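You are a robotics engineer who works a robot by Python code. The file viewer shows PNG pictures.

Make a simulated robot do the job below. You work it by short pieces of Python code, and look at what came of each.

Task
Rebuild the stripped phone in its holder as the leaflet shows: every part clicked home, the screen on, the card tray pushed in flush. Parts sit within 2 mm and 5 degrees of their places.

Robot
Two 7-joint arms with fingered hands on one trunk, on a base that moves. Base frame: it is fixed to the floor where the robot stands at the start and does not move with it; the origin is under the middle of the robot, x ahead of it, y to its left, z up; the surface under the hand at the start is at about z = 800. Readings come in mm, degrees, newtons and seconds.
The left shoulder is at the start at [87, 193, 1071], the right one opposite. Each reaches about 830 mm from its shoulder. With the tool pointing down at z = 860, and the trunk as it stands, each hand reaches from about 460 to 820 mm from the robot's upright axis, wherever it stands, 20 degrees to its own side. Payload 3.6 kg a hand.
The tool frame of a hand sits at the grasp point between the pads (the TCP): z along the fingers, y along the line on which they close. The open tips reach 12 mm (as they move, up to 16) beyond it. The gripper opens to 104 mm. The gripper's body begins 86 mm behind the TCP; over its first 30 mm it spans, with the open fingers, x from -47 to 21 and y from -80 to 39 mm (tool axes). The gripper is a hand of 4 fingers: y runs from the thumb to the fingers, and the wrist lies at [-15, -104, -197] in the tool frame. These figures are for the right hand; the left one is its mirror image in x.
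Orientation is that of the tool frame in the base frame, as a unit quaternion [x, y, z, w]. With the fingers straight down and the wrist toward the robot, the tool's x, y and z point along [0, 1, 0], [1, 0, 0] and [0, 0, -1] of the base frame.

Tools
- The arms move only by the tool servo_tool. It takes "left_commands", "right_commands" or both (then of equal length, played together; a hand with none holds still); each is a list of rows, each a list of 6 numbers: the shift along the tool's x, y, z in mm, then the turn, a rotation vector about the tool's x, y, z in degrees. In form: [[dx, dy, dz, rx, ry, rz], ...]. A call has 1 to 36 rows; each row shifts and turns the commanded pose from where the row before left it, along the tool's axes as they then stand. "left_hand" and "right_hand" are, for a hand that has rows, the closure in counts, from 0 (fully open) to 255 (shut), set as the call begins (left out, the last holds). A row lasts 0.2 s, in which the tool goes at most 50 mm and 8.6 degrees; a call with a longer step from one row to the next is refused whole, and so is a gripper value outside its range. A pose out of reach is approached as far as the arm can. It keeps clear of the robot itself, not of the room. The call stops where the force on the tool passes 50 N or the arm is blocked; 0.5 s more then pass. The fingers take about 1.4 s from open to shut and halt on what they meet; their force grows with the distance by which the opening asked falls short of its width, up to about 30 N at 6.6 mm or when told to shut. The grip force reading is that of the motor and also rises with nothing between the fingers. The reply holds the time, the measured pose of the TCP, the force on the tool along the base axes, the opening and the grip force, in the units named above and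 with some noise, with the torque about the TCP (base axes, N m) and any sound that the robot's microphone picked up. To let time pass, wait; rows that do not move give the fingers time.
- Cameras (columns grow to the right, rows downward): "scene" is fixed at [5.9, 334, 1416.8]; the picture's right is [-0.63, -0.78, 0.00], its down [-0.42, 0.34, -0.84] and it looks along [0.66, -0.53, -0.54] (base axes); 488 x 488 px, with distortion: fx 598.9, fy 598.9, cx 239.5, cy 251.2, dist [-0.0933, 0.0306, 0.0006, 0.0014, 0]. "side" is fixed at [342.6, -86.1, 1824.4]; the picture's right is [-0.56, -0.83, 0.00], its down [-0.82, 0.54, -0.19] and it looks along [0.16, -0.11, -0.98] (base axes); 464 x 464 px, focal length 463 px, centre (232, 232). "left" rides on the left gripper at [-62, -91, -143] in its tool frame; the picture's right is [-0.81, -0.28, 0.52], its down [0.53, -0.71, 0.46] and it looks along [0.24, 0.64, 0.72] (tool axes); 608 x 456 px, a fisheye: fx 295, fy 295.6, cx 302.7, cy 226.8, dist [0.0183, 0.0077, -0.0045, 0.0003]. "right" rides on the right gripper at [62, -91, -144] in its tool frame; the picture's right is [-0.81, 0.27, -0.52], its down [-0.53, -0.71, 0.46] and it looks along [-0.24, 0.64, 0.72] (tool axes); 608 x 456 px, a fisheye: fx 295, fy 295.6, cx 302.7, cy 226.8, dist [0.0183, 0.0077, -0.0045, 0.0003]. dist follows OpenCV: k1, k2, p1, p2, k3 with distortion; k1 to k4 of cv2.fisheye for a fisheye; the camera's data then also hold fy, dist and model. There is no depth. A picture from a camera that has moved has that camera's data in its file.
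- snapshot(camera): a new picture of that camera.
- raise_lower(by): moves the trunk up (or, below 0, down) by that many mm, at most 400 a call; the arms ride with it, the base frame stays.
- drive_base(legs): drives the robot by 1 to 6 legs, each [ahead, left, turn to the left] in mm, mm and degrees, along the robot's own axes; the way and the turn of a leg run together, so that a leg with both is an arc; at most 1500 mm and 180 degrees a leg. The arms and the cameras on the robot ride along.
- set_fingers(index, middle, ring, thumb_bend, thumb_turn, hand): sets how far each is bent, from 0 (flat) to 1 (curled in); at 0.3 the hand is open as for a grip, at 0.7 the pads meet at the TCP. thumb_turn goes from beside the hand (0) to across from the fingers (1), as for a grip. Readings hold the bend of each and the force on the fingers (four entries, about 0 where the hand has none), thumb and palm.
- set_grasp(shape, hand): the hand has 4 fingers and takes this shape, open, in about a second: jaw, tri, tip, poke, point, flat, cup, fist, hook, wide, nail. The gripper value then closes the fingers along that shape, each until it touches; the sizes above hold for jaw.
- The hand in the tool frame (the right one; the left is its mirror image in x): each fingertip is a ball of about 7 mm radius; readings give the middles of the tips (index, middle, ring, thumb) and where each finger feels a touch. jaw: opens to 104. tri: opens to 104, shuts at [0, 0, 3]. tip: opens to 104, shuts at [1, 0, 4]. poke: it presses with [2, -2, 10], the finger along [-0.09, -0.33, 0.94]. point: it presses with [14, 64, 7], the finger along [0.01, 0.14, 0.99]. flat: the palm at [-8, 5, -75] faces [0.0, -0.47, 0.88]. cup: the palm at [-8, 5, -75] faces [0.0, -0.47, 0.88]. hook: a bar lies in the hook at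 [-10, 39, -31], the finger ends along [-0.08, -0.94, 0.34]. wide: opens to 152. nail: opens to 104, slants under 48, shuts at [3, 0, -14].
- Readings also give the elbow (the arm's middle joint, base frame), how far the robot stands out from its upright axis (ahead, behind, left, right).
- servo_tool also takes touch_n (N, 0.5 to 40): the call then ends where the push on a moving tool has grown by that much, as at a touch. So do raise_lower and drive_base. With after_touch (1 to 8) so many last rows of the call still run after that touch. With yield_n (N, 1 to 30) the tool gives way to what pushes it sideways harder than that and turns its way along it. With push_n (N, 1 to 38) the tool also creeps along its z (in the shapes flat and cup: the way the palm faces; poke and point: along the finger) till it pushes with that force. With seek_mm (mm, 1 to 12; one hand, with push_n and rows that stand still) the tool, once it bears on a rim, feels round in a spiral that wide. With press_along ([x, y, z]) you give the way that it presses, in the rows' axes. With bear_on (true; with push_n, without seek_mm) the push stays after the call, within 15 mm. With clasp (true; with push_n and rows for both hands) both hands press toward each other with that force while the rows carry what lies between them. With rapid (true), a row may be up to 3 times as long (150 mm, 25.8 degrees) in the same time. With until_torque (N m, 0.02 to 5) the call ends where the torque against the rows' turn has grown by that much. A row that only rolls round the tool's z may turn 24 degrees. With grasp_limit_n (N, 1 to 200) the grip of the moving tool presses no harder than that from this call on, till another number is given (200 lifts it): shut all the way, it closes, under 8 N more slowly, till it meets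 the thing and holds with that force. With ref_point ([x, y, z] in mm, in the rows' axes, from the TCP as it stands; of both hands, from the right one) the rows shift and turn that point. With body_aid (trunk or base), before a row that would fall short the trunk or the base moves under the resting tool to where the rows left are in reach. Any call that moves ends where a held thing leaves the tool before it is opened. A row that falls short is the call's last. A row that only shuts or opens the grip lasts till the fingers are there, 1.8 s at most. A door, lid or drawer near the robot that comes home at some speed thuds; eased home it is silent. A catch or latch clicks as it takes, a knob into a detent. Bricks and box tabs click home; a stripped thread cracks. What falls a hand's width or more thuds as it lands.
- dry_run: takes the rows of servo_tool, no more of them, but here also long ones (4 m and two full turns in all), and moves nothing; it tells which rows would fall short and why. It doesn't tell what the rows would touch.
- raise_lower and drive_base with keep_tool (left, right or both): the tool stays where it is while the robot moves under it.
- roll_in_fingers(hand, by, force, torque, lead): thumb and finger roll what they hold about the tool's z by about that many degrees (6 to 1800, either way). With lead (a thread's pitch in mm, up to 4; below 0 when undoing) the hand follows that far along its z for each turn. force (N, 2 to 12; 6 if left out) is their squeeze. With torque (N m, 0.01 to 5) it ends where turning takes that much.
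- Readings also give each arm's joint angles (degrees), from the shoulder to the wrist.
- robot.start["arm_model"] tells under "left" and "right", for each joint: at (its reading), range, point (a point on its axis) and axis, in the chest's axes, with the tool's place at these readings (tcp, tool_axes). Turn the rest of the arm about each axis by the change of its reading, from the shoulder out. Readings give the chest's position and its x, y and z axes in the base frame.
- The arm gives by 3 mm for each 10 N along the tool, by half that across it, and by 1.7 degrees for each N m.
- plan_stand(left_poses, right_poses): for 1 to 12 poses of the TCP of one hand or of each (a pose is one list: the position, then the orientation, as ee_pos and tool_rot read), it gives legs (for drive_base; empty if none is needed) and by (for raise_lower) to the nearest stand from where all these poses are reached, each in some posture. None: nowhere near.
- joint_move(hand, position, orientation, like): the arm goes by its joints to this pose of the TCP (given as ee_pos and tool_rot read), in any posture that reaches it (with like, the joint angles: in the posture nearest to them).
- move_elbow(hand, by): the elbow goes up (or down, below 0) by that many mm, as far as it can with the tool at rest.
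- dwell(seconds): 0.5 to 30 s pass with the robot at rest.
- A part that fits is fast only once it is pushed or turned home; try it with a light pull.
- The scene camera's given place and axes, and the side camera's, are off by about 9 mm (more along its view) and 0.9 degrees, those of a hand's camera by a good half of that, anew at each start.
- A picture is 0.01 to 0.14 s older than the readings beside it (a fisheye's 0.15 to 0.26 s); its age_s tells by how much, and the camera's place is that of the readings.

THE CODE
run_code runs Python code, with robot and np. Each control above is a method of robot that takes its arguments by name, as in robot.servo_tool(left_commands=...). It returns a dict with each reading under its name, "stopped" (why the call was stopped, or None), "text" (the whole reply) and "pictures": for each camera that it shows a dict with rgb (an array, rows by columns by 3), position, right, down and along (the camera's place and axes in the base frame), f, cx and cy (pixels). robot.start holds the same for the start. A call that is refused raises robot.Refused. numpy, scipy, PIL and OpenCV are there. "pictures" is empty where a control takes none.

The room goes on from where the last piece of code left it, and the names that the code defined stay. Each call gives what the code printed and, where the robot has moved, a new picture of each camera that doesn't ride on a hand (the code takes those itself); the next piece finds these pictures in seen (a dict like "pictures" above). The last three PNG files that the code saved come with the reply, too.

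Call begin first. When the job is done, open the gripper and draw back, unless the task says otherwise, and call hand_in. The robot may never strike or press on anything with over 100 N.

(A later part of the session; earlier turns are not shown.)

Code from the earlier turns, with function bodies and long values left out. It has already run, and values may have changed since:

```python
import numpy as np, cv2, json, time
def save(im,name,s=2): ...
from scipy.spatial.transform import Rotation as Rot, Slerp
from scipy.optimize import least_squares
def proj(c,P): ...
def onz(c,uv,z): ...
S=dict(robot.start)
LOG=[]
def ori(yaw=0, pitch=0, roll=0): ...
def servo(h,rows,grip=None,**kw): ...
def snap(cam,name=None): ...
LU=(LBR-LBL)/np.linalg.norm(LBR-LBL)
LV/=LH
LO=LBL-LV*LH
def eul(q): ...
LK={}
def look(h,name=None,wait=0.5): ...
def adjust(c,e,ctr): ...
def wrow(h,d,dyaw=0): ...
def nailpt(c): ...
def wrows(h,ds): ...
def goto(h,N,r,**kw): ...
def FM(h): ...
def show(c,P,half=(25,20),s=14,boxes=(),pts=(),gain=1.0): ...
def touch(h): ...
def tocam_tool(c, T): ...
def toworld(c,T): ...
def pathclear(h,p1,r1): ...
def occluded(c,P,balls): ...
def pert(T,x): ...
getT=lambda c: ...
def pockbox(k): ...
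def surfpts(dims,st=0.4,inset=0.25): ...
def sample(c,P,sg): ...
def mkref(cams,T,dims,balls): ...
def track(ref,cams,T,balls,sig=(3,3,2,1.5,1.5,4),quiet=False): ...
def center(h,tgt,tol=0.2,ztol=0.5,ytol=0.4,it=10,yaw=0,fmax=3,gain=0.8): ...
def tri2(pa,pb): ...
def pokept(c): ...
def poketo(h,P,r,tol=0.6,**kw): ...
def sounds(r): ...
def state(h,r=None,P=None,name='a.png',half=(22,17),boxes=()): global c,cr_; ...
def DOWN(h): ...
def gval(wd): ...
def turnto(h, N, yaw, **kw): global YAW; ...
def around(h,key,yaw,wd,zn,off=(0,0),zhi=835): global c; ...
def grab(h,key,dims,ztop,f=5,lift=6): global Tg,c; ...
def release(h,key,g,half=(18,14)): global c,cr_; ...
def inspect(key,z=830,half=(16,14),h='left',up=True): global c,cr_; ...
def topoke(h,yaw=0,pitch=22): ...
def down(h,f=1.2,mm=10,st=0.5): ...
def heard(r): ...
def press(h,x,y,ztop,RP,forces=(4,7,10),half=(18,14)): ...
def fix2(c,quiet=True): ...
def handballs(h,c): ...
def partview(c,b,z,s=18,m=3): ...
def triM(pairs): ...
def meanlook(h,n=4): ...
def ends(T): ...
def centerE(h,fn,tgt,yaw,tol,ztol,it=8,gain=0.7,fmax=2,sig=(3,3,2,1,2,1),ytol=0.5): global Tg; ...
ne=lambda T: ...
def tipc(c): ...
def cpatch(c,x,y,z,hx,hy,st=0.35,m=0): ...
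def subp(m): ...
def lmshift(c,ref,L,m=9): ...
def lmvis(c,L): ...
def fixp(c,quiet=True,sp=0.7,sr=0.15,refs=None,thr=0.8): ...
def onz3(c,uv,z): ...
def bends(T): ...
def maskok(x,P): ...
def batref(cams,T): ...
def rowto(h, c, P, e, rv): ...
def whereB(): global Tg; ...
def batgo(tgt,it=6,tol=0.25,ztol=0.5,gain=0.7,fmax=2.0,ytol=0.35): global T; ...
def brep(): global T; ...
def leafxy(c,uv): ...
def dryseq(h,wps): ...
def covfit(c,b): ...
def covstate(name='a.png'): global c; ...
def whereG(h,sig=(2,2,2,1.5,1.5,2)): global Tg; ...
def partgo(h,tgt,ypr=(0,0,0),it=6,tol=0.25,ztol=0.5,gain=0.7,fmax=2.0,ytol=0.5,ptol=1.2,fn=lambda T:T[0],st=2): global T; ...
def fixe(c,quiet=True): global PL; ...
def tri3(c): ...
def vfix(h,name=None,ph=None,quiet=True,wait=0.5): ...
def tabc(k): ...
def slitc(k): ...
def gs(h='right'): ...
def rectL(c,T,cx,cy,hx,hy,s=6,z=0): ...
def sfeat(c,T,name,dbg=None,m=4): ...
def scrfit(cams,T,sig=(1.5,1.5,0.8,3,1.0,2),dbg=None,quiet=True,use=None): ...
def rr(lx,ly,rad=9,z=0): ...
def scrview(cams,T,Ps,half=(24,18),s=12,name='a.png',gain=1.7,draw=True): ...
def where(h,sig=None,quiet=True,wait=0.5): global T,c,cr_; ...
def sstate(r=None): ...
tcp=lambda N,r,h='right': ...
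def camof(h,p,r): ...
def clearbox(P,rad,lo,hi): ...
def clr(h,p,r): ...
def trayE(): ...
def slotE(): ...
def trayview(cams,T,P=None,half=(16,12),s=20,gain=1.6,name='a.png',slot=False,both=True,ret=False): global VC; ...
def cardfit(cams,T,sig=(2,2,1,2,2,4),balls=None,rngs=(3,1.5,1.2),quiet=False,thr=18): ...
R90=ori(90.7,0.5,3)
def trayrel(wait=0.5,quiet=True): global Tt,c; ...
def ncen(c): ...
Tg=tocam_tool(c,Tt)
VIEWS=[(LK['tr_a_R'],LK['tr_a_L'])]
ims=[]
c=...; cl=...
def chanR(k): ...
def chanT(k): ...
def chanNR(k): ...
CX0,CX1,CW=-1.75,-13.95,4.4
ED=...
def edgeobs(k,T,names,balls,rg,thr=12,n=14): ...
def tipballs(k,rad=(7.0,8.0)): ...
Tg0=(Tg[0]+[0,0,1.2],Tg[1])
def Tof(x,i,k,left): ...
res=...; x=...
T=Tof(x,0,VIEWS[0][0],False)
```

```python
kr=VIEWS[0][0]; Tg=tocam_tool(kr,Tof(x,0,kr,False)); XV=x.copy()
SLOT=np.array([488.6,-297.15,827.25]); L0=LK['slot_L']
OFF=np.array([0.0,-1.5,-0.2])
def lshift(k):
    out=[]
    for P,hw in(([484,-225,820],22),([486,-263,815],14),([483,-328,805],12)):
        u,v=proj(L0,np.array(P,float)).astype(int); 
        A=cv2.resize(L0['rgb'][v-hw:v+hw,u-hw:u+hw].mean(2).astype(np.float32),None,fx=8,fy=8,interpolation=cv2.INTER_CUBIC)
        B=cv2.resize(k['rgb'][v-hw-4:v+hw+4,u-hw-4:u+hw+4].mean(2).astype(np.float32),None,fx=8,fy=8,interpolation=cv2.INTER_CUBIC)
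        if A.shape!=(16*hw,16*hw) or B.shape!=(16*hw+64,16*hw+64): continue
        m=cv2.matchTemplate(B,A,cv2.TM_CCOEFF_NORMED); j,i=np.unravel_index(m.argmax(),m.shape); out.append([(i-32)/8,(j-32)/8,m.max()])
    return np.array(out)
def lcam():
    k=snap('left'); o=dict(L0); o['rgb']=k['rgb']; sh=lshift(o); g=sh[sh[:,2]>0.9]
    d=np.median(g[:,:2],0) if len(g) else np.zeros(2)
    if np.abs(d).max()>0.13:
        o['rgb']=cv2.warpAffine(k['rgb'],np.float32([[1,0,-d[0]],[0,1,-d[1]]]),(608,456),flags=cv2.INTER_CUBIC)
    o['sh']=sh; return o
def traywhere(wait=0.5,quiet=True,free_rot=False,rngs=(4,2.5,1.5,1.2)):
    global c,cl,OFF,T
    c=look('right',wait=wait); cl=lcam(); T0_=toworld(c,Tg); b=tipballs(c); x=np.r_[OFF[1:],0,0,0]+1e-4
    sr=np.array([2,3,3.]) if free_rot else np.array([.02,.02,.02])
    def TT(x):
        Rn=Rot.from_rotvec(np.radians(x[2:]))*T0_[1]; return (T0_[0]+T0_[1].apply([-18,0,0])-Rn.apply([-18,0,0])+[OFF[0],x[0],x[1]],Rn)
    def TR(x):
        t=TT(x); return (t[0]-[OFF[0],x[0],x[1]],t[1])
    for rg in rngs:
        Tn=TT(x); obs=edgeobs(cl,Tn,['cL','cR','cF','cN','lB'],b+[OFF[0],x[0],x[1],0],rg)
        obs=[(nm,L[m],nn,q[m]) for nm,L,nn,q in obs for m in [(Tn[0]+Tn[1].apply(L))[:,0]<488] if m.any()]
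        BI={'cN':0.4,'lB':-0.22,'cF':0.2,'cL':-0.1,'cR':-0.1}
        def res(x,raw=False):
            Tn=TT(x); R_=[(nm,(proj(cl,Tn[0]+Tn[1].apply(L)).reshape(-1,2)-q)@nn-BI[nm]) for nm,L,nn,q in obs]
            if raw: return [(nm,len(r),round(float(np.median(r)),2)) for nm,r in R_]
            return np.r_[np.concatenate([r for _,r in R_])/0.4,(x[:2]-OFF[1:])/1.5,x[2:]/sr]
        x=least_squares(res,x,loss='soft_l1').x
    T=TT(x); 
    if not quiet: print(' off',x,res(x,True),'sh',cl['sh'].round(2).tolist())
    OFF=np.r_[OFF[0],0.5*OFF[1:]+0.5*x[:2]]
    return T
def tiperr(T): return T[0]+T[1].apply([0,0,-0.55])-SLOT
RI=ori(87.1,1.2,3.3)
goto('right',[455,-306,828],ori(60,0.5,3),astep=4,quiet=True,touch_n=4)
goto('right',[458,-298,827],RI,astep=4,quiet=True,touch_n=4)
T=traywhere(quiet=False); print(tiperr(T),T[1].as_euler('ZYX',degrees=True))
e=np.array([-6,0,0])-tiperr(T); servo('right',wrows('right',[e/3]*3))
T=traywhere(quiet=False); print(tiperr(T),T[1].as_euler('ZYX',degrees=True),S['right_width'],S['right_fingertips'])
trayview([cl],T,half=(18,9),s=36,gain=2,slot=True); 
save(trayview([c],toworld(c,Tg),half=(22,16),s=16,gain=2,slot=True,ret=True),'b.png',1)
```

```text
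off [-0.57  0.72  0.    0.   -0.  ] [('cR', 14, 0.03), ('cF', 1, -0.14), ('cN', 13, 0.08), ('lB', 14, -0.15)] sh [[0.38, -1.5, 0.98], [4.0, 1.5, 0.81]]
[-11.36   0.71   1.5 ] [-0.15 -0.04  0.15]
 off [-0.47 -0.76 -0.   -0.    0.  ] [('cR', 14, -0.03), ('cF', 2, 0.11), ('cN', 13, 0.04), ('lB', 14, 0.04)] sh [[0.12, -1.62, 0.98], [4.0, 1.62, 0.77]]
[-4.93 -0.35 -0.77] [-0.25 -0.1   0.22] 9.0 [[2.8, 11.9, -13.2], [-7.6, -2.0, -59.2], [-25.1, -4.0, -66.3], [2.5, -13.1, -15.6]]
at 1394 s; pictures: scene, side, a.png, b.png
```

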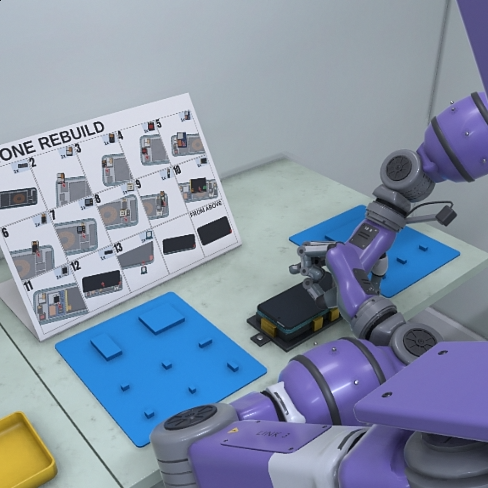

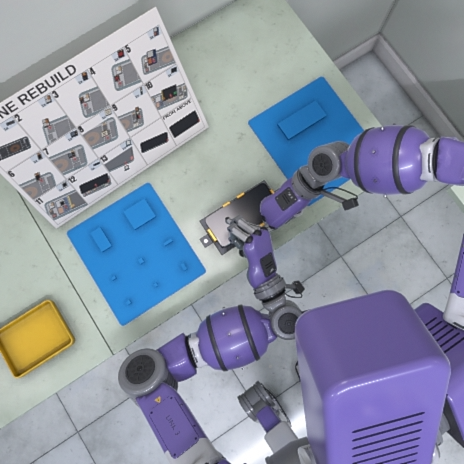

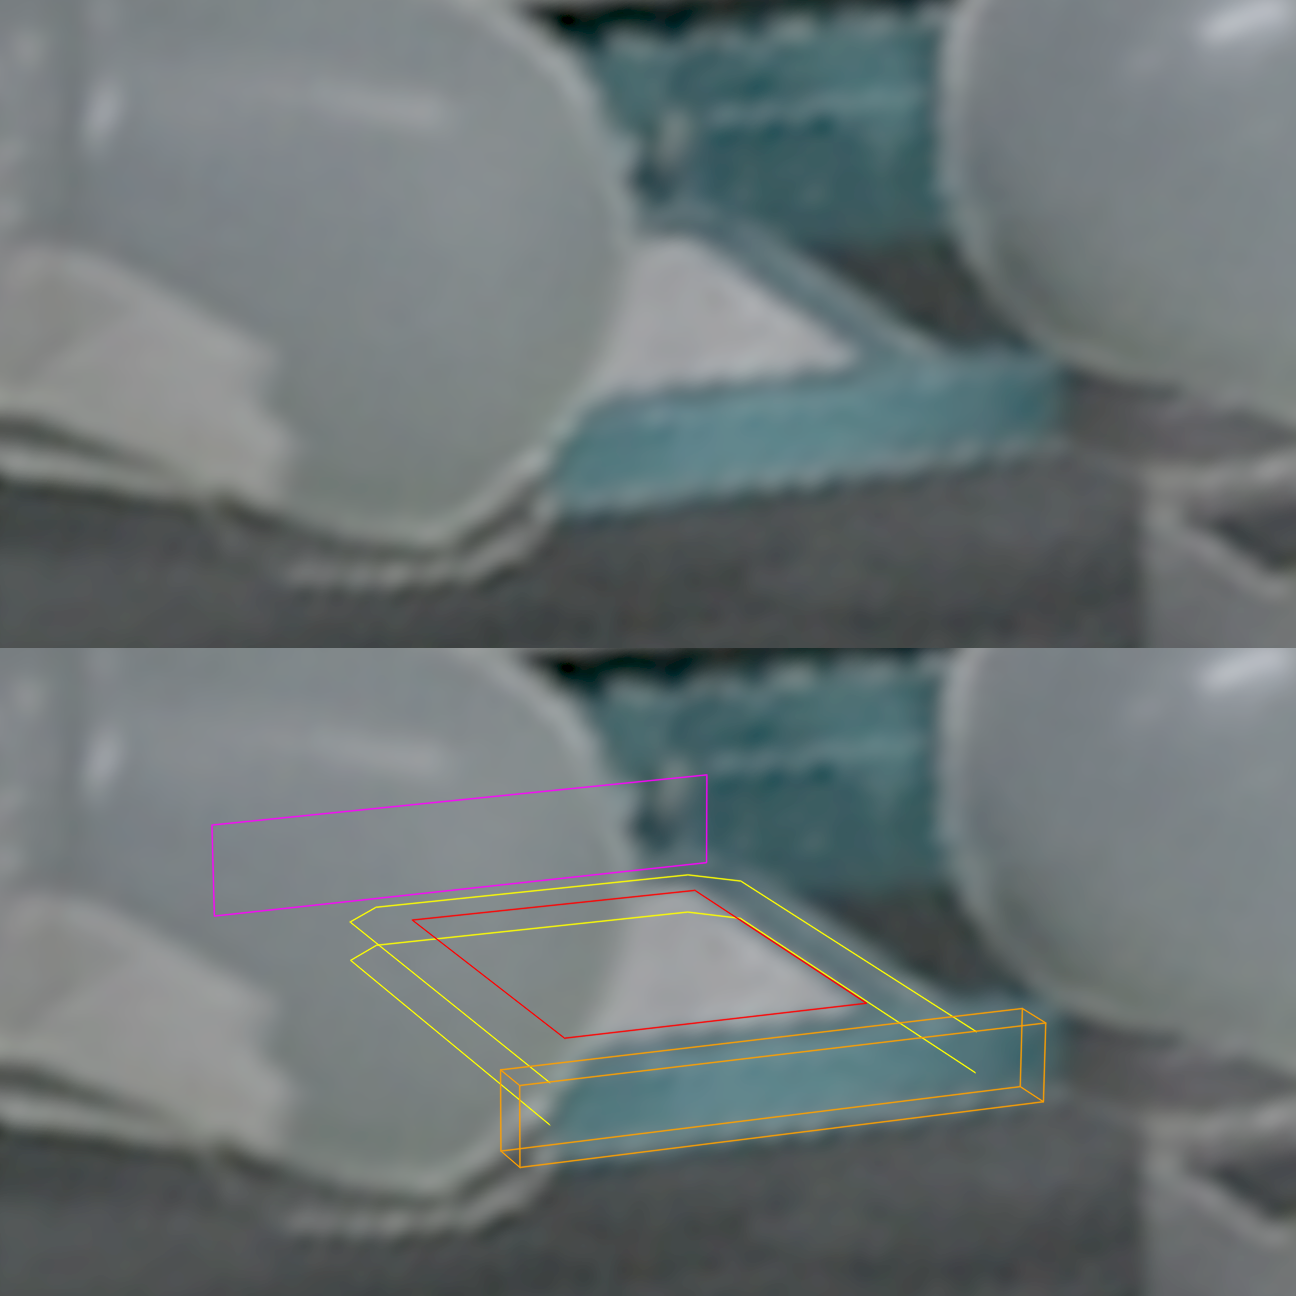

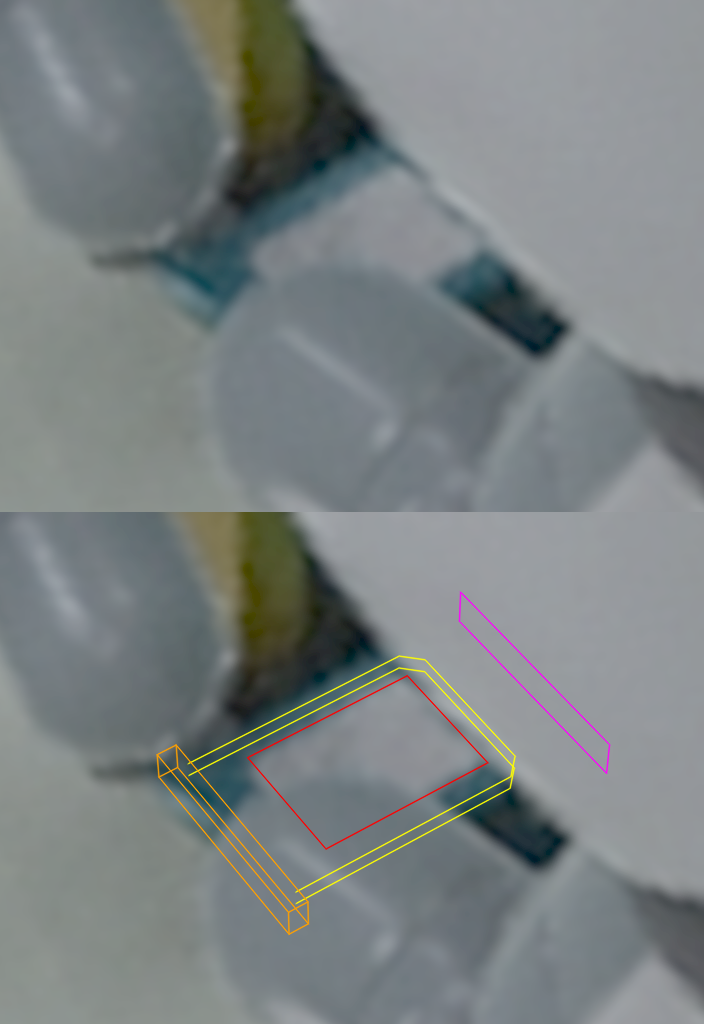

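```python
LN=np.cross(LU,LV)
def rayof(k,uv):
    P=onz(k,np.array(uv,float),0.0); d=np.asarray(P).ravel()-k['position']; d/=np.linalg.norm(d)
    if d@k['along']<0: d=-d
    return d
REG=[np.array(P,float) for P in([483,-216.5,827],[483,-234,827],[483,-216.5,808],[483,-234,808],[483,-254,808],[483,-271.5,808],[483,-254,827],[481,-331,805],[481,-331,801],[488.6,-323.8,824],[488.6,-323.8,807],[492,-318,833],[490,-168,830],[488.6,-305,827.2],[488.6,-296,831.5],[488.6,-304,832],[488.6,-311,832],[488.6,-311,824],[488.6,-243,831])]
for uv in((445,250),(425,285),(405,305),(385,325),(390,240),(365,300),(345,240),(370,380),(472,248)):
    d=rayof(L0,uv); t=((LO-L0['position'])@LN)/(d@LN); REG.append(L0['position']+t*d)
def lcam(quiet=True):
    k=snap('left'); obs=[]
    for P in REG:
        u0=proj(L0,P); u,v=np.round(u0).astype(int); hw=6; m=6
        if not(hw+m<=u<608-hw-m and hw+m<=v<456-hw-m): continue
        A=cv2.resize(L0['rgb'][v-hw:v+hw,u-hw:u+hw].astype(np.float32),None,fx=10,fy=10,interpolation=cv2.INTER_CUBIC)
        B=cv2.resize(k['rgb'][v-hw-m:v+hw+m,u-hw-m:u+hw+m].astype(np.float32),None,fx=10,fy=10,interpolation=cv2.INTER_CUBIC)
        M=cv2.matchTemplate(B,A,cv2.TM_CCOEFF_NORMED); j,i=np.unravel_index(M.argmax(),M.shape)
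        if M.max()<0.9 or min(i,j)<6 or max(i,j)>2*m*10-6: continue
        H=-np.array([[M[j,i+5]+M[j,i-5]-2*M[j,i],(M[j+5,i+5]+M[j-5,i-5]-M[j+5,i-5]-M[j-5,i+5])/4],[0,M[j+5,i]+M[j-5,i]-2*M[j,i]]])/0.25; H[1,0]=H[0,1]
        w,V=np.linalg.eigh(H); Wm=(V*np.sqrt(np.clip(w,0,None)/(1.02-M.max()))).T*2
        obs.append((P,u0+[(i-10*m)/10,(j-10*m)/10],Wm))
    def res(e):
        o=adjust(L0,e,None); return np.r_[np.concatenate([Wm@(proj(o,P)-q) for P,q,Wm in obs]),e[:3]/1.0,e[3:]/0.4]
    s=least_squares(res,np.full(6,1e-3),loss='cauchy'); o=adjust(L0,s.x,None); o=dict(o); o['rgb']=k['rgb']; o['sh']=np.r_[len(obs),proj(o,SLOT)-proj(L0,SLOT)]
    if not quiet: print(s.x,[(P.round().tolist(),(proj(o,P)-q).round(1).tolist()) for P,q,Wm in obs])
    return o
cl=lcam(False); print(cl['sh'])
def traywhere(wait=0.5,quiet=True,rngs=(4,2.5,1.5,1.2),sr=(1.5,1.5,1.5),st=(0.6,0.5,0.5),upd_=True):
    global c,cl,OFF,T,Tg
    c=look('right',wait=wait); cl=lcam(); T0_=toworld(c,Tg); b=tipballs(c); x=np.r_[0,0,0,0,0,0,OFF[1:]]+1e-4
    def TR(x):
        Rn=Rot.from_rotvec(np.radians(x[3:6]))*T0_[1]; return (T0_[0]+T0_[1].apply([-18,0,0])-Rn.apply([-18,0,0])+x[:3],Rn)
    def TT(x):
        t=TR(x); return (t[0]+[OFF[0],x[6],x[7]],t[1])
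    BI={'cN':0.4,'lB':-0.22,'cF':0.2,'cL':-0.1,'cR':-0.1}
    for rg in rngs:
        Tn=TT(x); obs=edgeobs(cl,Tn,['cL','cR','cF','cN','lB'],b+[OFF[0],x[6],x[7],0],rg)
        obs=[(nm,L[m],nn,q[m]) for nm,L,nn,q in obs for m in [(Tn[0]+Tn[1].apply(L))[:,0]<488] if m.any()]
        obr=edgeobs(c,TR(x),['cL','cN','cR'],b-[0,0,0,0.7],min(rg,2.5))
        obr=[(nm,L[m],nn,q[m]) for nm,L,nn,q in obr for m in [((Tn[0]+Tn[1].apply(L))[:,0]<487)&(L[:,0]<-2.8)] if m.any()]
        def res(x,raw=False):
            Tn=TT(x); Tr=TR(x); R_=[(nm,(proj(cl,Tn[0]+Tn[1].apply(L)).reshape(-1,2)-q)@nn-BI[nm]) for nm,L,nn,q in obs]+[('r'+nm,(proj(c,Tr[0]+Tr[1].apply(L)).reshape(-1,2)-q)@nn) for nm,L,nn,q in obr]
            if raw: return [(nm,len(r),round(float(np.median(r)),2)) for nm,r in R_]
            return np.r_[np.concatenate([r for _,r in R_])/0.3,x[:3]/np.array(st),x[3:6]/np.array(sr),(x[6:]-OFF[1:])/1.5]
        x=least_squares(res,x,loss='soft_l1').x
    T=TT(x)
    if not quiet: print(' x',x,res(x,True),'sh',cl['sh'])
    if upd_: Tg=tocam_tool(c,TR(x)); OFF=np.r_[OFF[0],0.5*OFF[1:]+0.5*x[6:]]
    return T
for i in range(2):
    T=traywhere(quiet=False,sr=(3,3,3),st=(1,.7,.7)); print(tiperr(T),T[1].as_euler('ZYX',degrees=True),S['right_width'],S['right_fingertips'])
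trayview([cl],T,half=(18,9),s=36,gain=2,slot=True); 
save(trayview([c],toworld(c,Tg),half=(22,16),s=16,gain=2,slot=True,ret=True),'b.png',1)
```

```text
[-0.22  0.63 -0.28  0.03  0.01 -0.  ] [([483.0, -216.0, 827.0], [0.1, -0.2]), ([483.0, -234.0, 827.0], [-0.2, -0.1]), ([483.0, -216.0, 808.0], [0.1, 0.2]), ([483.0, -234.0, 808.0], [-0.0, 0.1]), ([483.0, -254.0, 808.0], [0.0, 0.0]), ([483.0, -272.0, 808.0], [-0.4, -0.1]), ([483.0, -254.0, 827.0], [0.1, 0.1]), ([489.0, -324.0, 807.0], [-0.1, -0.4]), ([490.0, -168.0, 830.0], [0.0, -0.0]), ([489.0, -304.0, 832.0], [0.6, -1.0]), ([489.0, -311.0, 832.0], [0.5, -0.9]), ([489.0, -243.0, 831.0], [-1.8, 3.0]), ([778.0, -216.0, 841.0], [0.1, 0.1]), ([783.0, -177.0, 852.0], [0.3, -0.4]), ([787.0, -135.0, 862.0], [-0.0, 0.0]), ([826.0, -247.0, 922.0], [-0.0, -0.0]), ([816.0, -146.0, 909.0], [0.0, -0.0]), ([870.0, -209.0, 999.0], [0.0, 0.1]), ([770.0, -56.0, 835.0], [0.1, -0.1])]
[19.  -0.3 -1.5]
 x [-0.16  0.01 -0.47 -0.78 -0.8   1.4  -0.68 -0.6 ] [('cR', 14, -0.06), ('cF', 2, -0.38), ('cN', 14, -0.05), ('lB', 14, 0.02), ('rcL', 13, -0.02), ('rcN', 2, 0.05), ('rcR', 4, -0.11)] sh [19.   -0.1  -1.57]
[-5.07 -0.11 -0.72] [ 1.16 -0.91 -0.56] 9.0 [[2.8, 11.9, -13.2], [-7.6, -2.0, -59.2], [-25.1, -4.0, -66.3], [2.5, -13.1, -15.6]]
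 x [ 0.02 -0.   -0.2   0.44 -0.71  0.28 -0.65 -0.45] [('cR', 14, -0.02), ('cF', 1, -0.56), ('cN', 14, 0.01), ('lB', 14, -0.02), ('rcL', 13, -0.08), ('rcN', 2, 0.02), ('rcR', 4, -0.05)] sh [19.   -0.11 -1.5 ]
[-5.    0.   -0.55] [ 1.43 -1.62 -0.14] 9.0 [[2.8, 11.9, -13.2], [-7.6, -2.0, -59.2], [-25.1, -4.0, -66.3], [2.5, -13.1, -15.6]]
at 1395 s; pictures: scene, side, a.png, b.png
```

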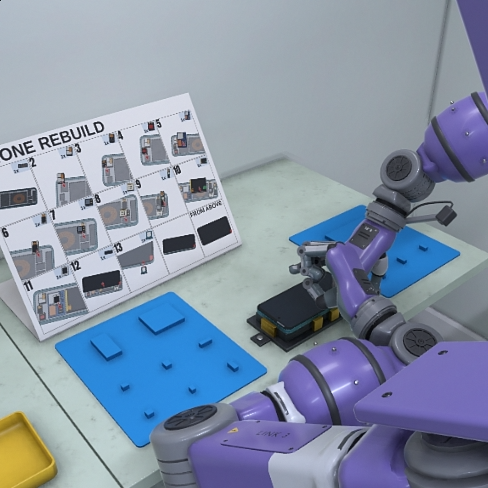

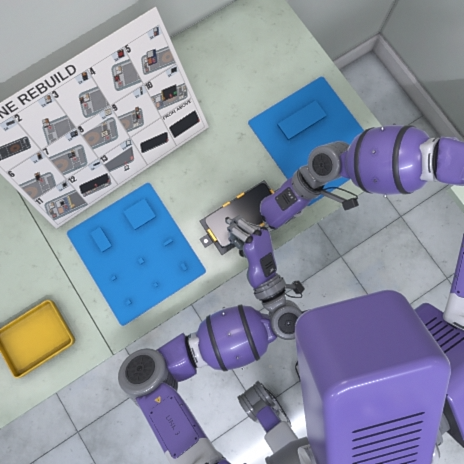

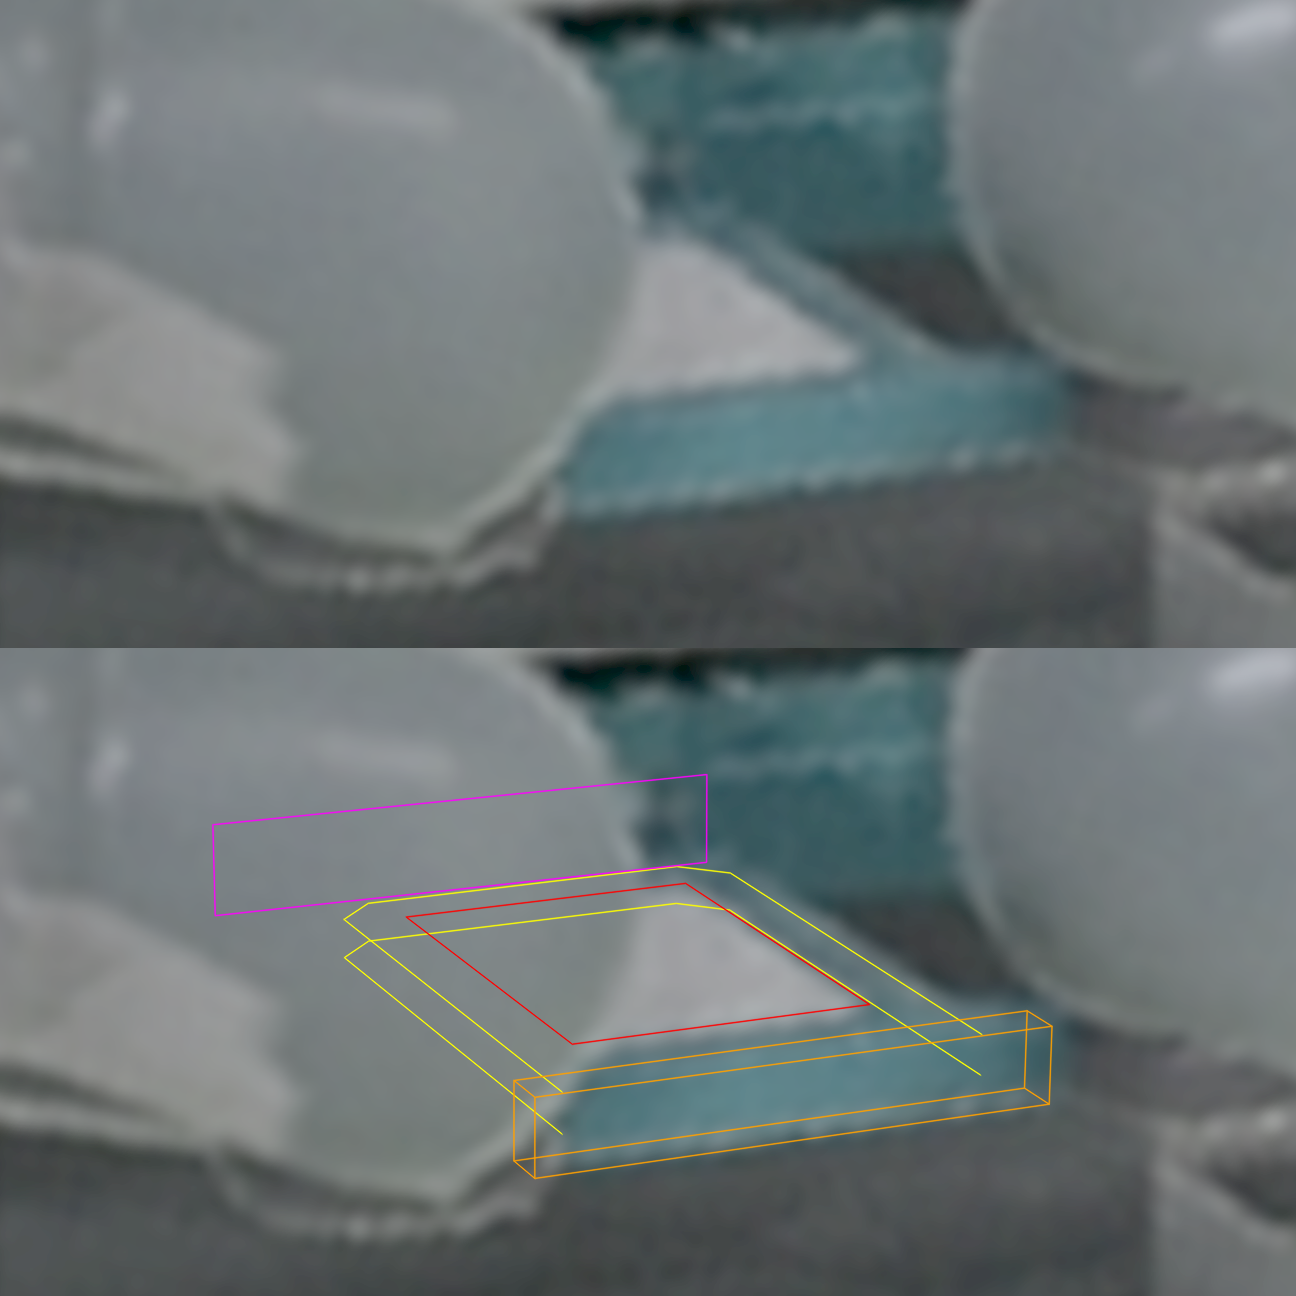

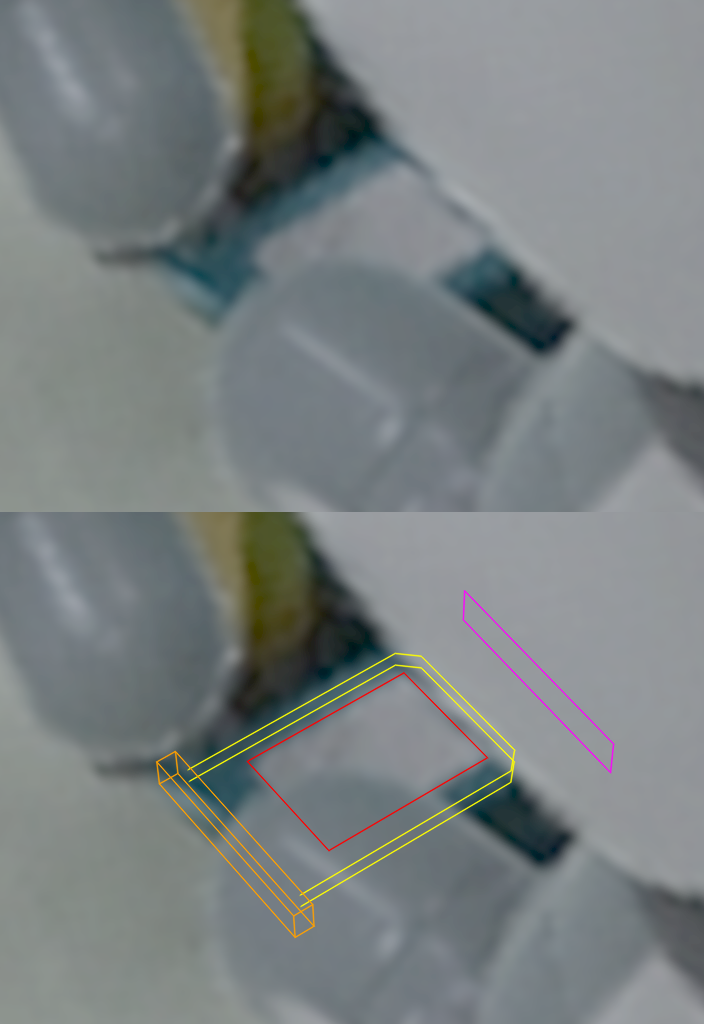

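```python
def tstate(r=None,**kw):
    T=traywhere(sr=(0.8,0.8,0.8),st=(.4,.3,.3),**kw); print('tip',tiperr(T),'ypr',T[1].as_euler('ZYX',degrees=True),'F',FM('right'),S['right_width'],S['right_finger forces'][0:5:4],sounds(r) if r else ''); return T
def tmove(tgt,gain=0.7,rv=(0,0,0),n=1,**kw):
    e=(np.array(tgt,float)-tiperr(T))*gain; row=rowto('right',c,T[0],e,np.array(rv,float))
    return servo('right',[[float(v)/n for v in row]]*n,**kw)
r=tmove([-3,0,0],rv=(0,0.8,-0.6),n=2); T=tstate(r)
for i in range(6):
    e=tiperr(T)
    if abs(e[0]+2)<0.7 and abs(e[1])<0.6 and abs(e[2])<0.3: break
    r=tmove([-2,0,0],gain=0.6); T=tstate(r)
trayview([cl],T,half=(18,9),s=36,gain=2,slot=True)
```

```text
tip [-2.7  -0.76 -1.02] ypr [ 0.95 -0.6  -0.39] F [0.06 0.04 0.04] 9.0 [5.3, 5.4] []
tip [-2.17 -0.18  0.29] ypr [ 0.66 -0.39 -0.42] F [ 0.1  -0.04  0.39] 9.0 [5.3, 5.5] []
at 1397 s; pictures: scene, side, a.png
```

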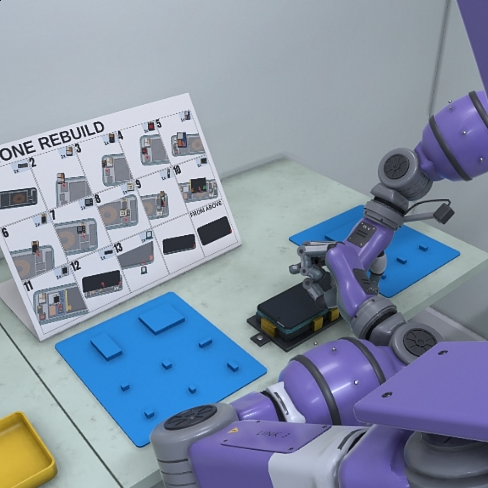

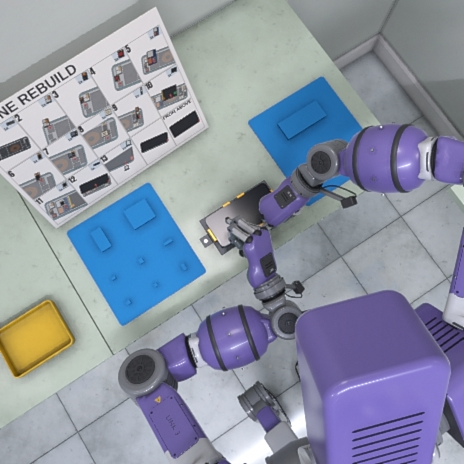

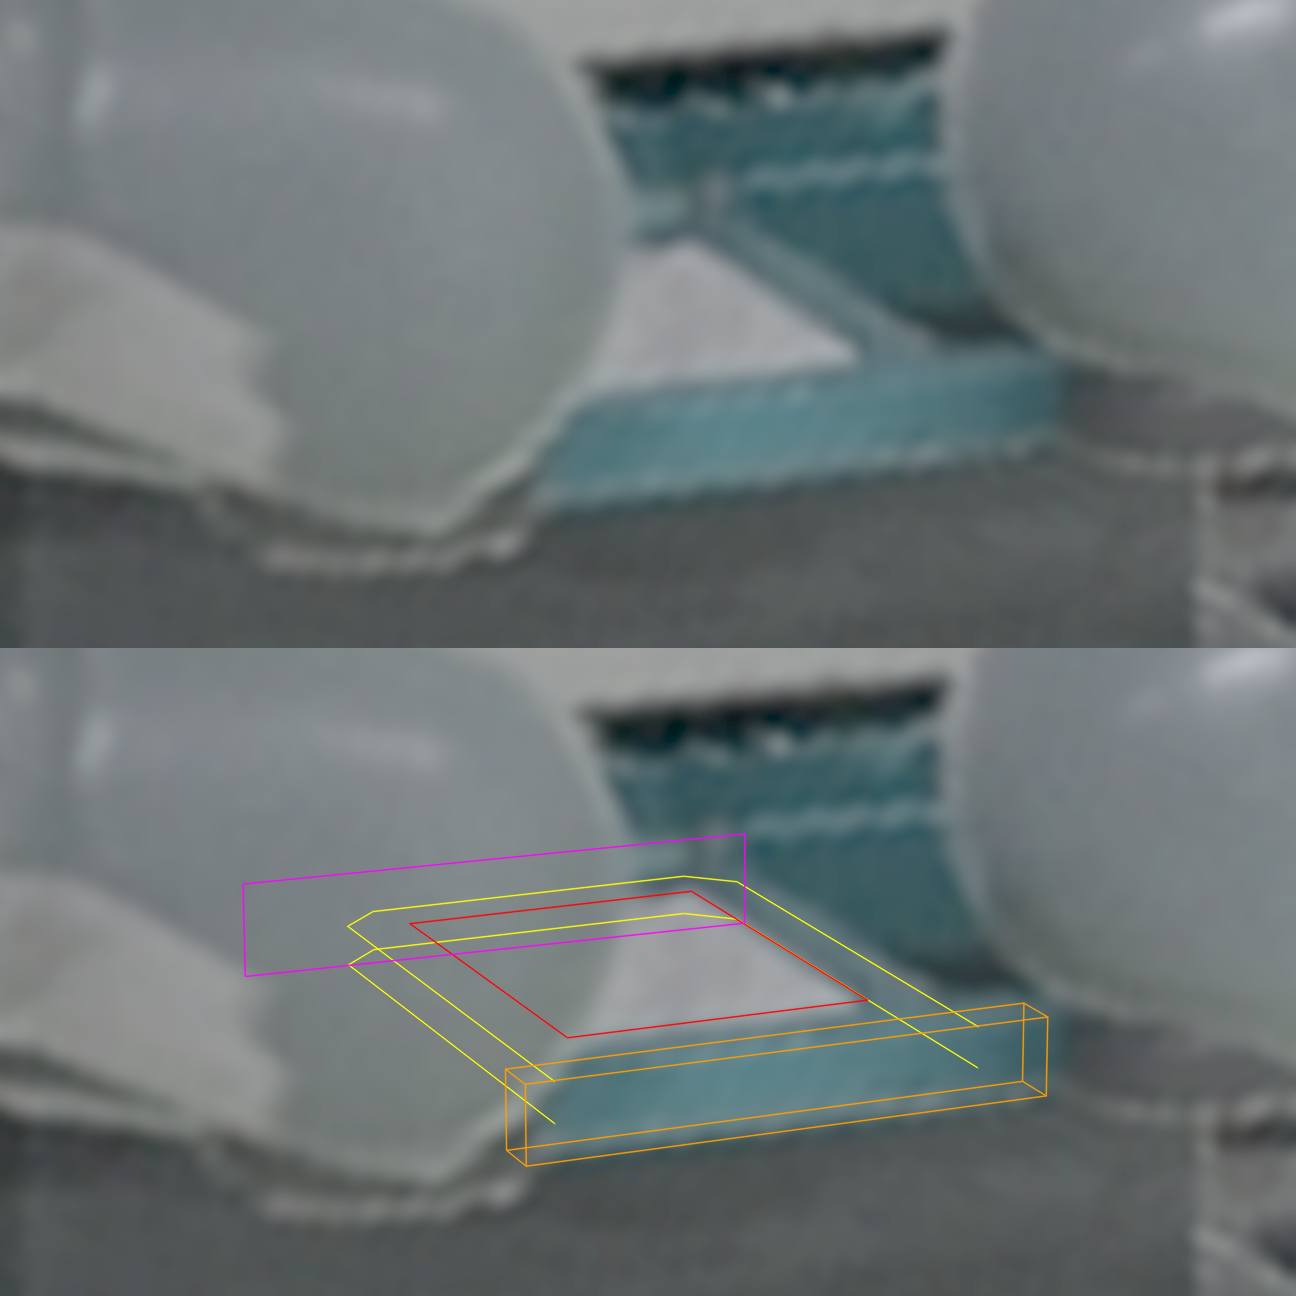

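```python
ims=[]
def feed(nmax=8,xt=3.5,zt=0.1,yt=0.0,dx=0.8,fstop=1.0):
    global T,ims
    for i in range(nmax):
        e=tiperr(T); d=np.array([dx,0,0.])
        if abs(e[1]-yt)>0.4: d[1]=(yt-e[1])*0.5
        if abs(e[2]-zt)>0.25: d[2]=(zt-e[2])*0.45
        if e[0]<3.5 and (abs(e[2]-zt)>0.55 or abs(e[1]-yt)>1.1): d[0]=0
        r=servo('right',[wrow('right',d)]); T=tstate(r)
        ims.append(show(cl,SLOT+[-6,0,0],(14,6),24,gain=2))
        if FM('right')[0]<-fstop or np.linalg.norm(FM('right'))>2.5 or tiperr(T)[0]>xt or heard(r): break
feed()
trayview([cl],T,half=(18,9),s=36,gain=2,slot=True)
if len(ims)%2: ims.append(ims[-1]*0)
save(np.vstack([np.hstack(ims[i:i+2]) for i in range(0,len(ims),2)]),'b.png',1)
```

```text
tip [-2.16 -0.24  0.28] ypr [ 0.55 -0.36 -0.19] F [-0.27  0.06 -0.53] 9.0 [5.3, 5.5] []
tip [-0.85 -0.05  0.23] ypr [ 0.52 -0.11 -0.62] F [-0.16  0.44 -0.14] 9.0 [5.4, 5.5] []
tip [-0.71 -0.08  0.26] ypr [ 0.54 -0.26 -0.8 ] F [-0.09 -0.14 -0.2 ] 9.0 [5.2, 5.5] []
tip [-0.68 -0.13  0.24] ypr [ 0.59 -0.32 -0.49] F [ 0.46 -0.47 -0.12] 9.0 [5.4, 5.5] []
tip [ 0.13 -0.7   1.37] ypr [ 0.72 -0.78 -0.43] F [-0.16 -0.23  0.15] 9.0 [5.4, 5.5] []
tip [ 1.34 -0.05  0.24] ypr [ 0.67 -1.08 -0.38] F [0.01 0.02 0.06] 9.0 [5.3, 5.6] []
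tip [ 1.19 -0.02  0.36] ypr [ 0.84 -1.13 -0.44] F [-0.15 -0.22 -0.21] 9.4 [5.4, 5.7] []
tip [ 1.59 -2.44  0.45] ypr [-5.16 -1.47 -0.64] F [-0.23 -0.2  -0.02] 9.4 [5.4, 5.3] []
at 1404 s; pictures: scene, side, a.png, b.png
```

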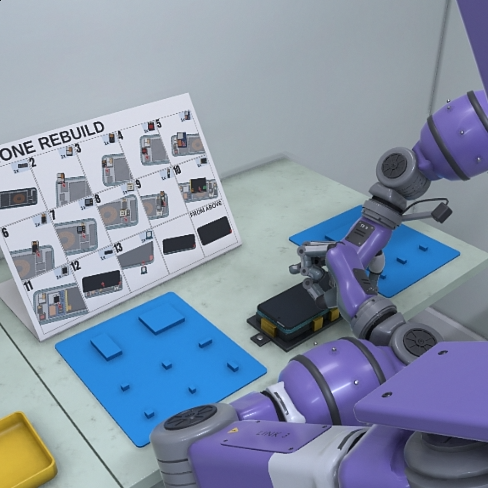

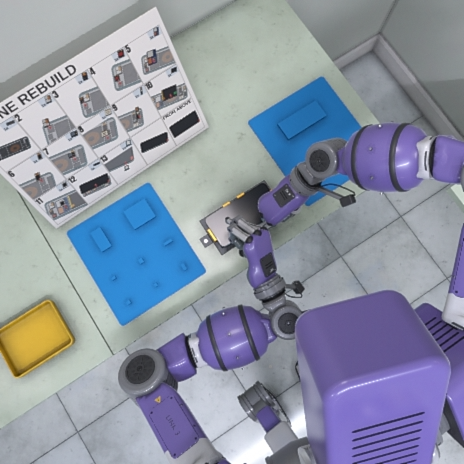

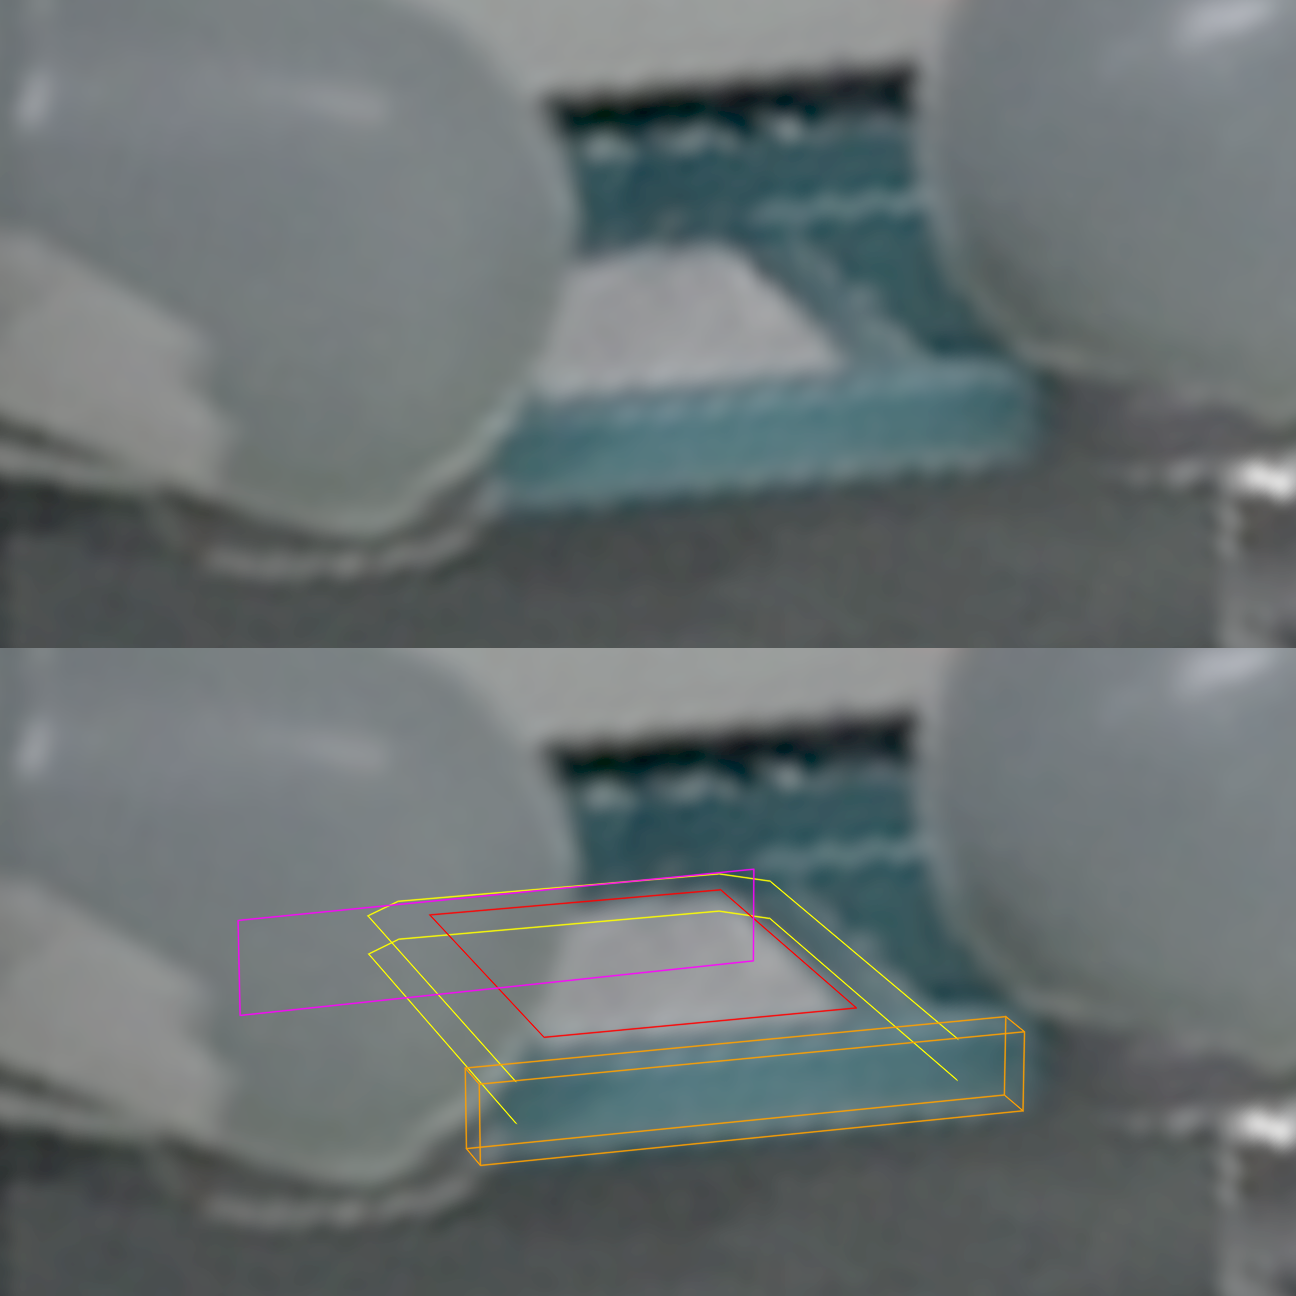

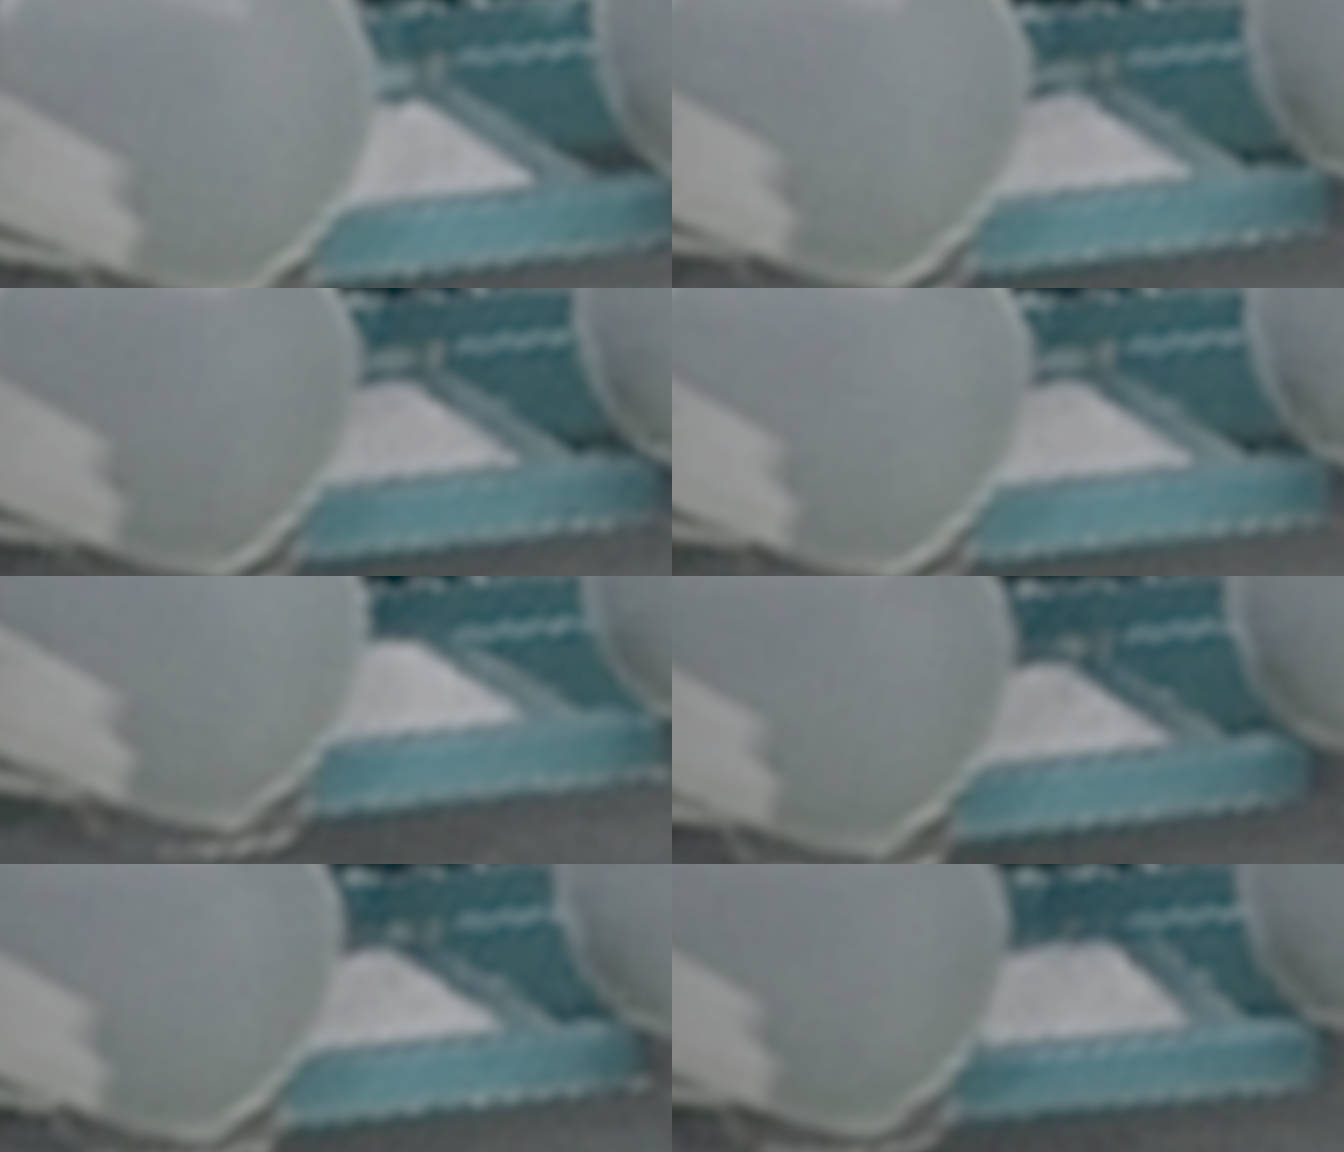

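```python
for L in LOG[-12:]:
    print(L['time'],L.get('right_width'),L['right_ee_pos'],L.get('right_fingertips')[0::3],L.get('right_finger forces')[0:5:4],L.get('right_wrist_force'),[l for l in L['text'].split('\n') if l.startswith('right_touch')])
for i in range(2):
    T=traywhere(quiet=False,sr=(2,2,4),st=(.6,.5,.5)); print(tiperr(T),T[1].as_euler('ZYX',degrees=True))
save(np.hstack([trayview([c],toworld(c,Tg),half=(18,12),s=20,gain=2,slot=True,ret=True),trayview([cl],T,half=(18,12),s=20,gain=2,slot=True,ret=True)]),'a.png',1)
```

```text
1398.9 9.0 [471.6, -295.7, 819.5] [[2.8, 11.9, -13.2], [2.5, -13.1, -15.6]] [5.4, 5.6] [-0.4, -1.2, -0.5] ['right_touch: [[1.6, 7.3, -7.4], -, -, [1.7, -8.1, -8.0]]']
1399.4 9.0 [471.6, -295.8, 819.5] [[2.8, 11.9, -13.2], [2.5, -13.1, -15.6]] [5.2, 5.5] [-0.2, -0.8, 1.3] ['right_touch: [[2.4, 7.4, -6.8], -, -, [1.8, -7.6, -8.0]]']
1399.7 9.0 [471.6, -295.8, 819.5] [[2.8, 11.9, -13.2], [2.5, -13.1, -15.6]] [5.3, 5.5] [-0.1, -0.1, -0.5] ['right_touch: [[2.4, 6.9, -6.8], -, -, [1.9, -8.5, -8.4]]']
1400.2 9.0 [471.6, -295.8, 819.5] [[2.8, 11.9, -13.2], [2.5, -13.1, -15.6]] [5.4, 5.5] [0.1, 0.0, 0.3] ['right_touch: [[1.6, 7.6, -6.8], -, -, [3.0, -7.3, -8.0]]']
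1400.7 9.0 [472.3, -297.7, 821.1] [[2.8, 11.9, -13.2], [2.5, -13.1, -15.6]] [5.3, 5.5] [0.4, 0.0, -0.3] ['right_touch: [[2.1, 6.9, -8.0], -, -, [3.1, -7.6, -8.6]]']
1401.2 9.0 [472.3, -297.7, 821.1] [[2.8, 11.9, -13.2], [2.5, -13.1, -15.6]] [5.4, 5.5] [-0.1, -0.3, -0.9] ['right_touch: [[2.5, 6.6, -7.3], -, -, [2.2, -8.0, -7.9]]']
1401.6 9.0 [472.6, -296.1, 820.2] [[2.8, 11.9, -13.2], [2.5, -13.1, -15.6]] [5.3, 5.5] [0.2, -0.1, 0.0] ['right_touch: [[2.6, 7.1, -8.0], -, -, [2.1, -7.7, -7.9]]']
1402.1 9.0 [472.7, -296.0, 820.3] [[2.8, 11.9, -13.2], [2.5, -13.1, -15.6]] [5.3, 5.6] [-0.1, 0.3, 0.6] ['right_touch: [[2.4, 7.2, -7.6], -, -, [2.3, -8.5, -8.6]]']
1402.4 9.0 [472.7, -296.0, 820.3] [[2.8, 11.9, -13.2], [2.5, -13.1, -15.6]] [5.3, 5.5] [0.4, 0.4, -0.4] ['right_touch: [[2.7, 6.9, -7.5], -, -, [1.8, -8.6, -7.8]]']
1402.9 9.4 [472.7, -296.0, 820.3] [[2.8, 11.9, -13.2], [2.2, -12.1, -15.0]] [5.4, 5.7] [-0.3, -0.7, -0.1] ['right_touch: [[2.2, 7.0, -7.1], -, -, [1.7, -7.7, -7.5]]']
1403.6 9.4 [473.9, -296.5, 820.0] [[2.8, 11.9, -13.2], [3.4, -14.2, -15.0]] [5.4, 5.3] [-0.4, 1.0, -0.4] ['right_touch: [[2.3, 6.9, -7.2], -, -, [3.1, -8.6, -6.9]]']
1404.1 9.4 [473.8, -296.7, 820.1] [[2.8, 11.9, -13.2], [3.4, -14.2, -15.0]] [5.4, 5.3] [0.5, -0.3, 0.4] ['right_touch: [[2.8, 7.0, -7.8], -, -, [3.0, -8.3, -7.2]]']
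 x [-0.13  0.25  0.04 -0.78  0.76 -1.05 -1.49  1.33] [('cR', 14, -0.02), ('cF', 3, -0.25), ('cN', 14, -0.03), ('lB', 14, 0.03), ('rcL', 13, -0.07), ('rcN', 3, 0.07), ('rcR', 4, -0.18)] sh [17.   -0.02 -1.44]
[ 1.42 -2.63  0.33] [-6.19 -0.79 -1.48]
 x [ 0.01  0.06 -0.04 -0.17 -0.11 -0.2  -1.47  1.39] [('cR', 14, -0.02), ('cF', 3, -0.2), ('cN', 14, -0.04), ('lB', 14, 0.04), ('rcL', 13, -0.01), ('rcN', 3, 0.0), ('rcR', 4, -0.13)] sh [17.   -0.02 -1.46]
[ 1.43 -2.61  0.33] [-6.39 -0.92 -1.65]
at 1405 s; pictures: scene, side, a.png
```

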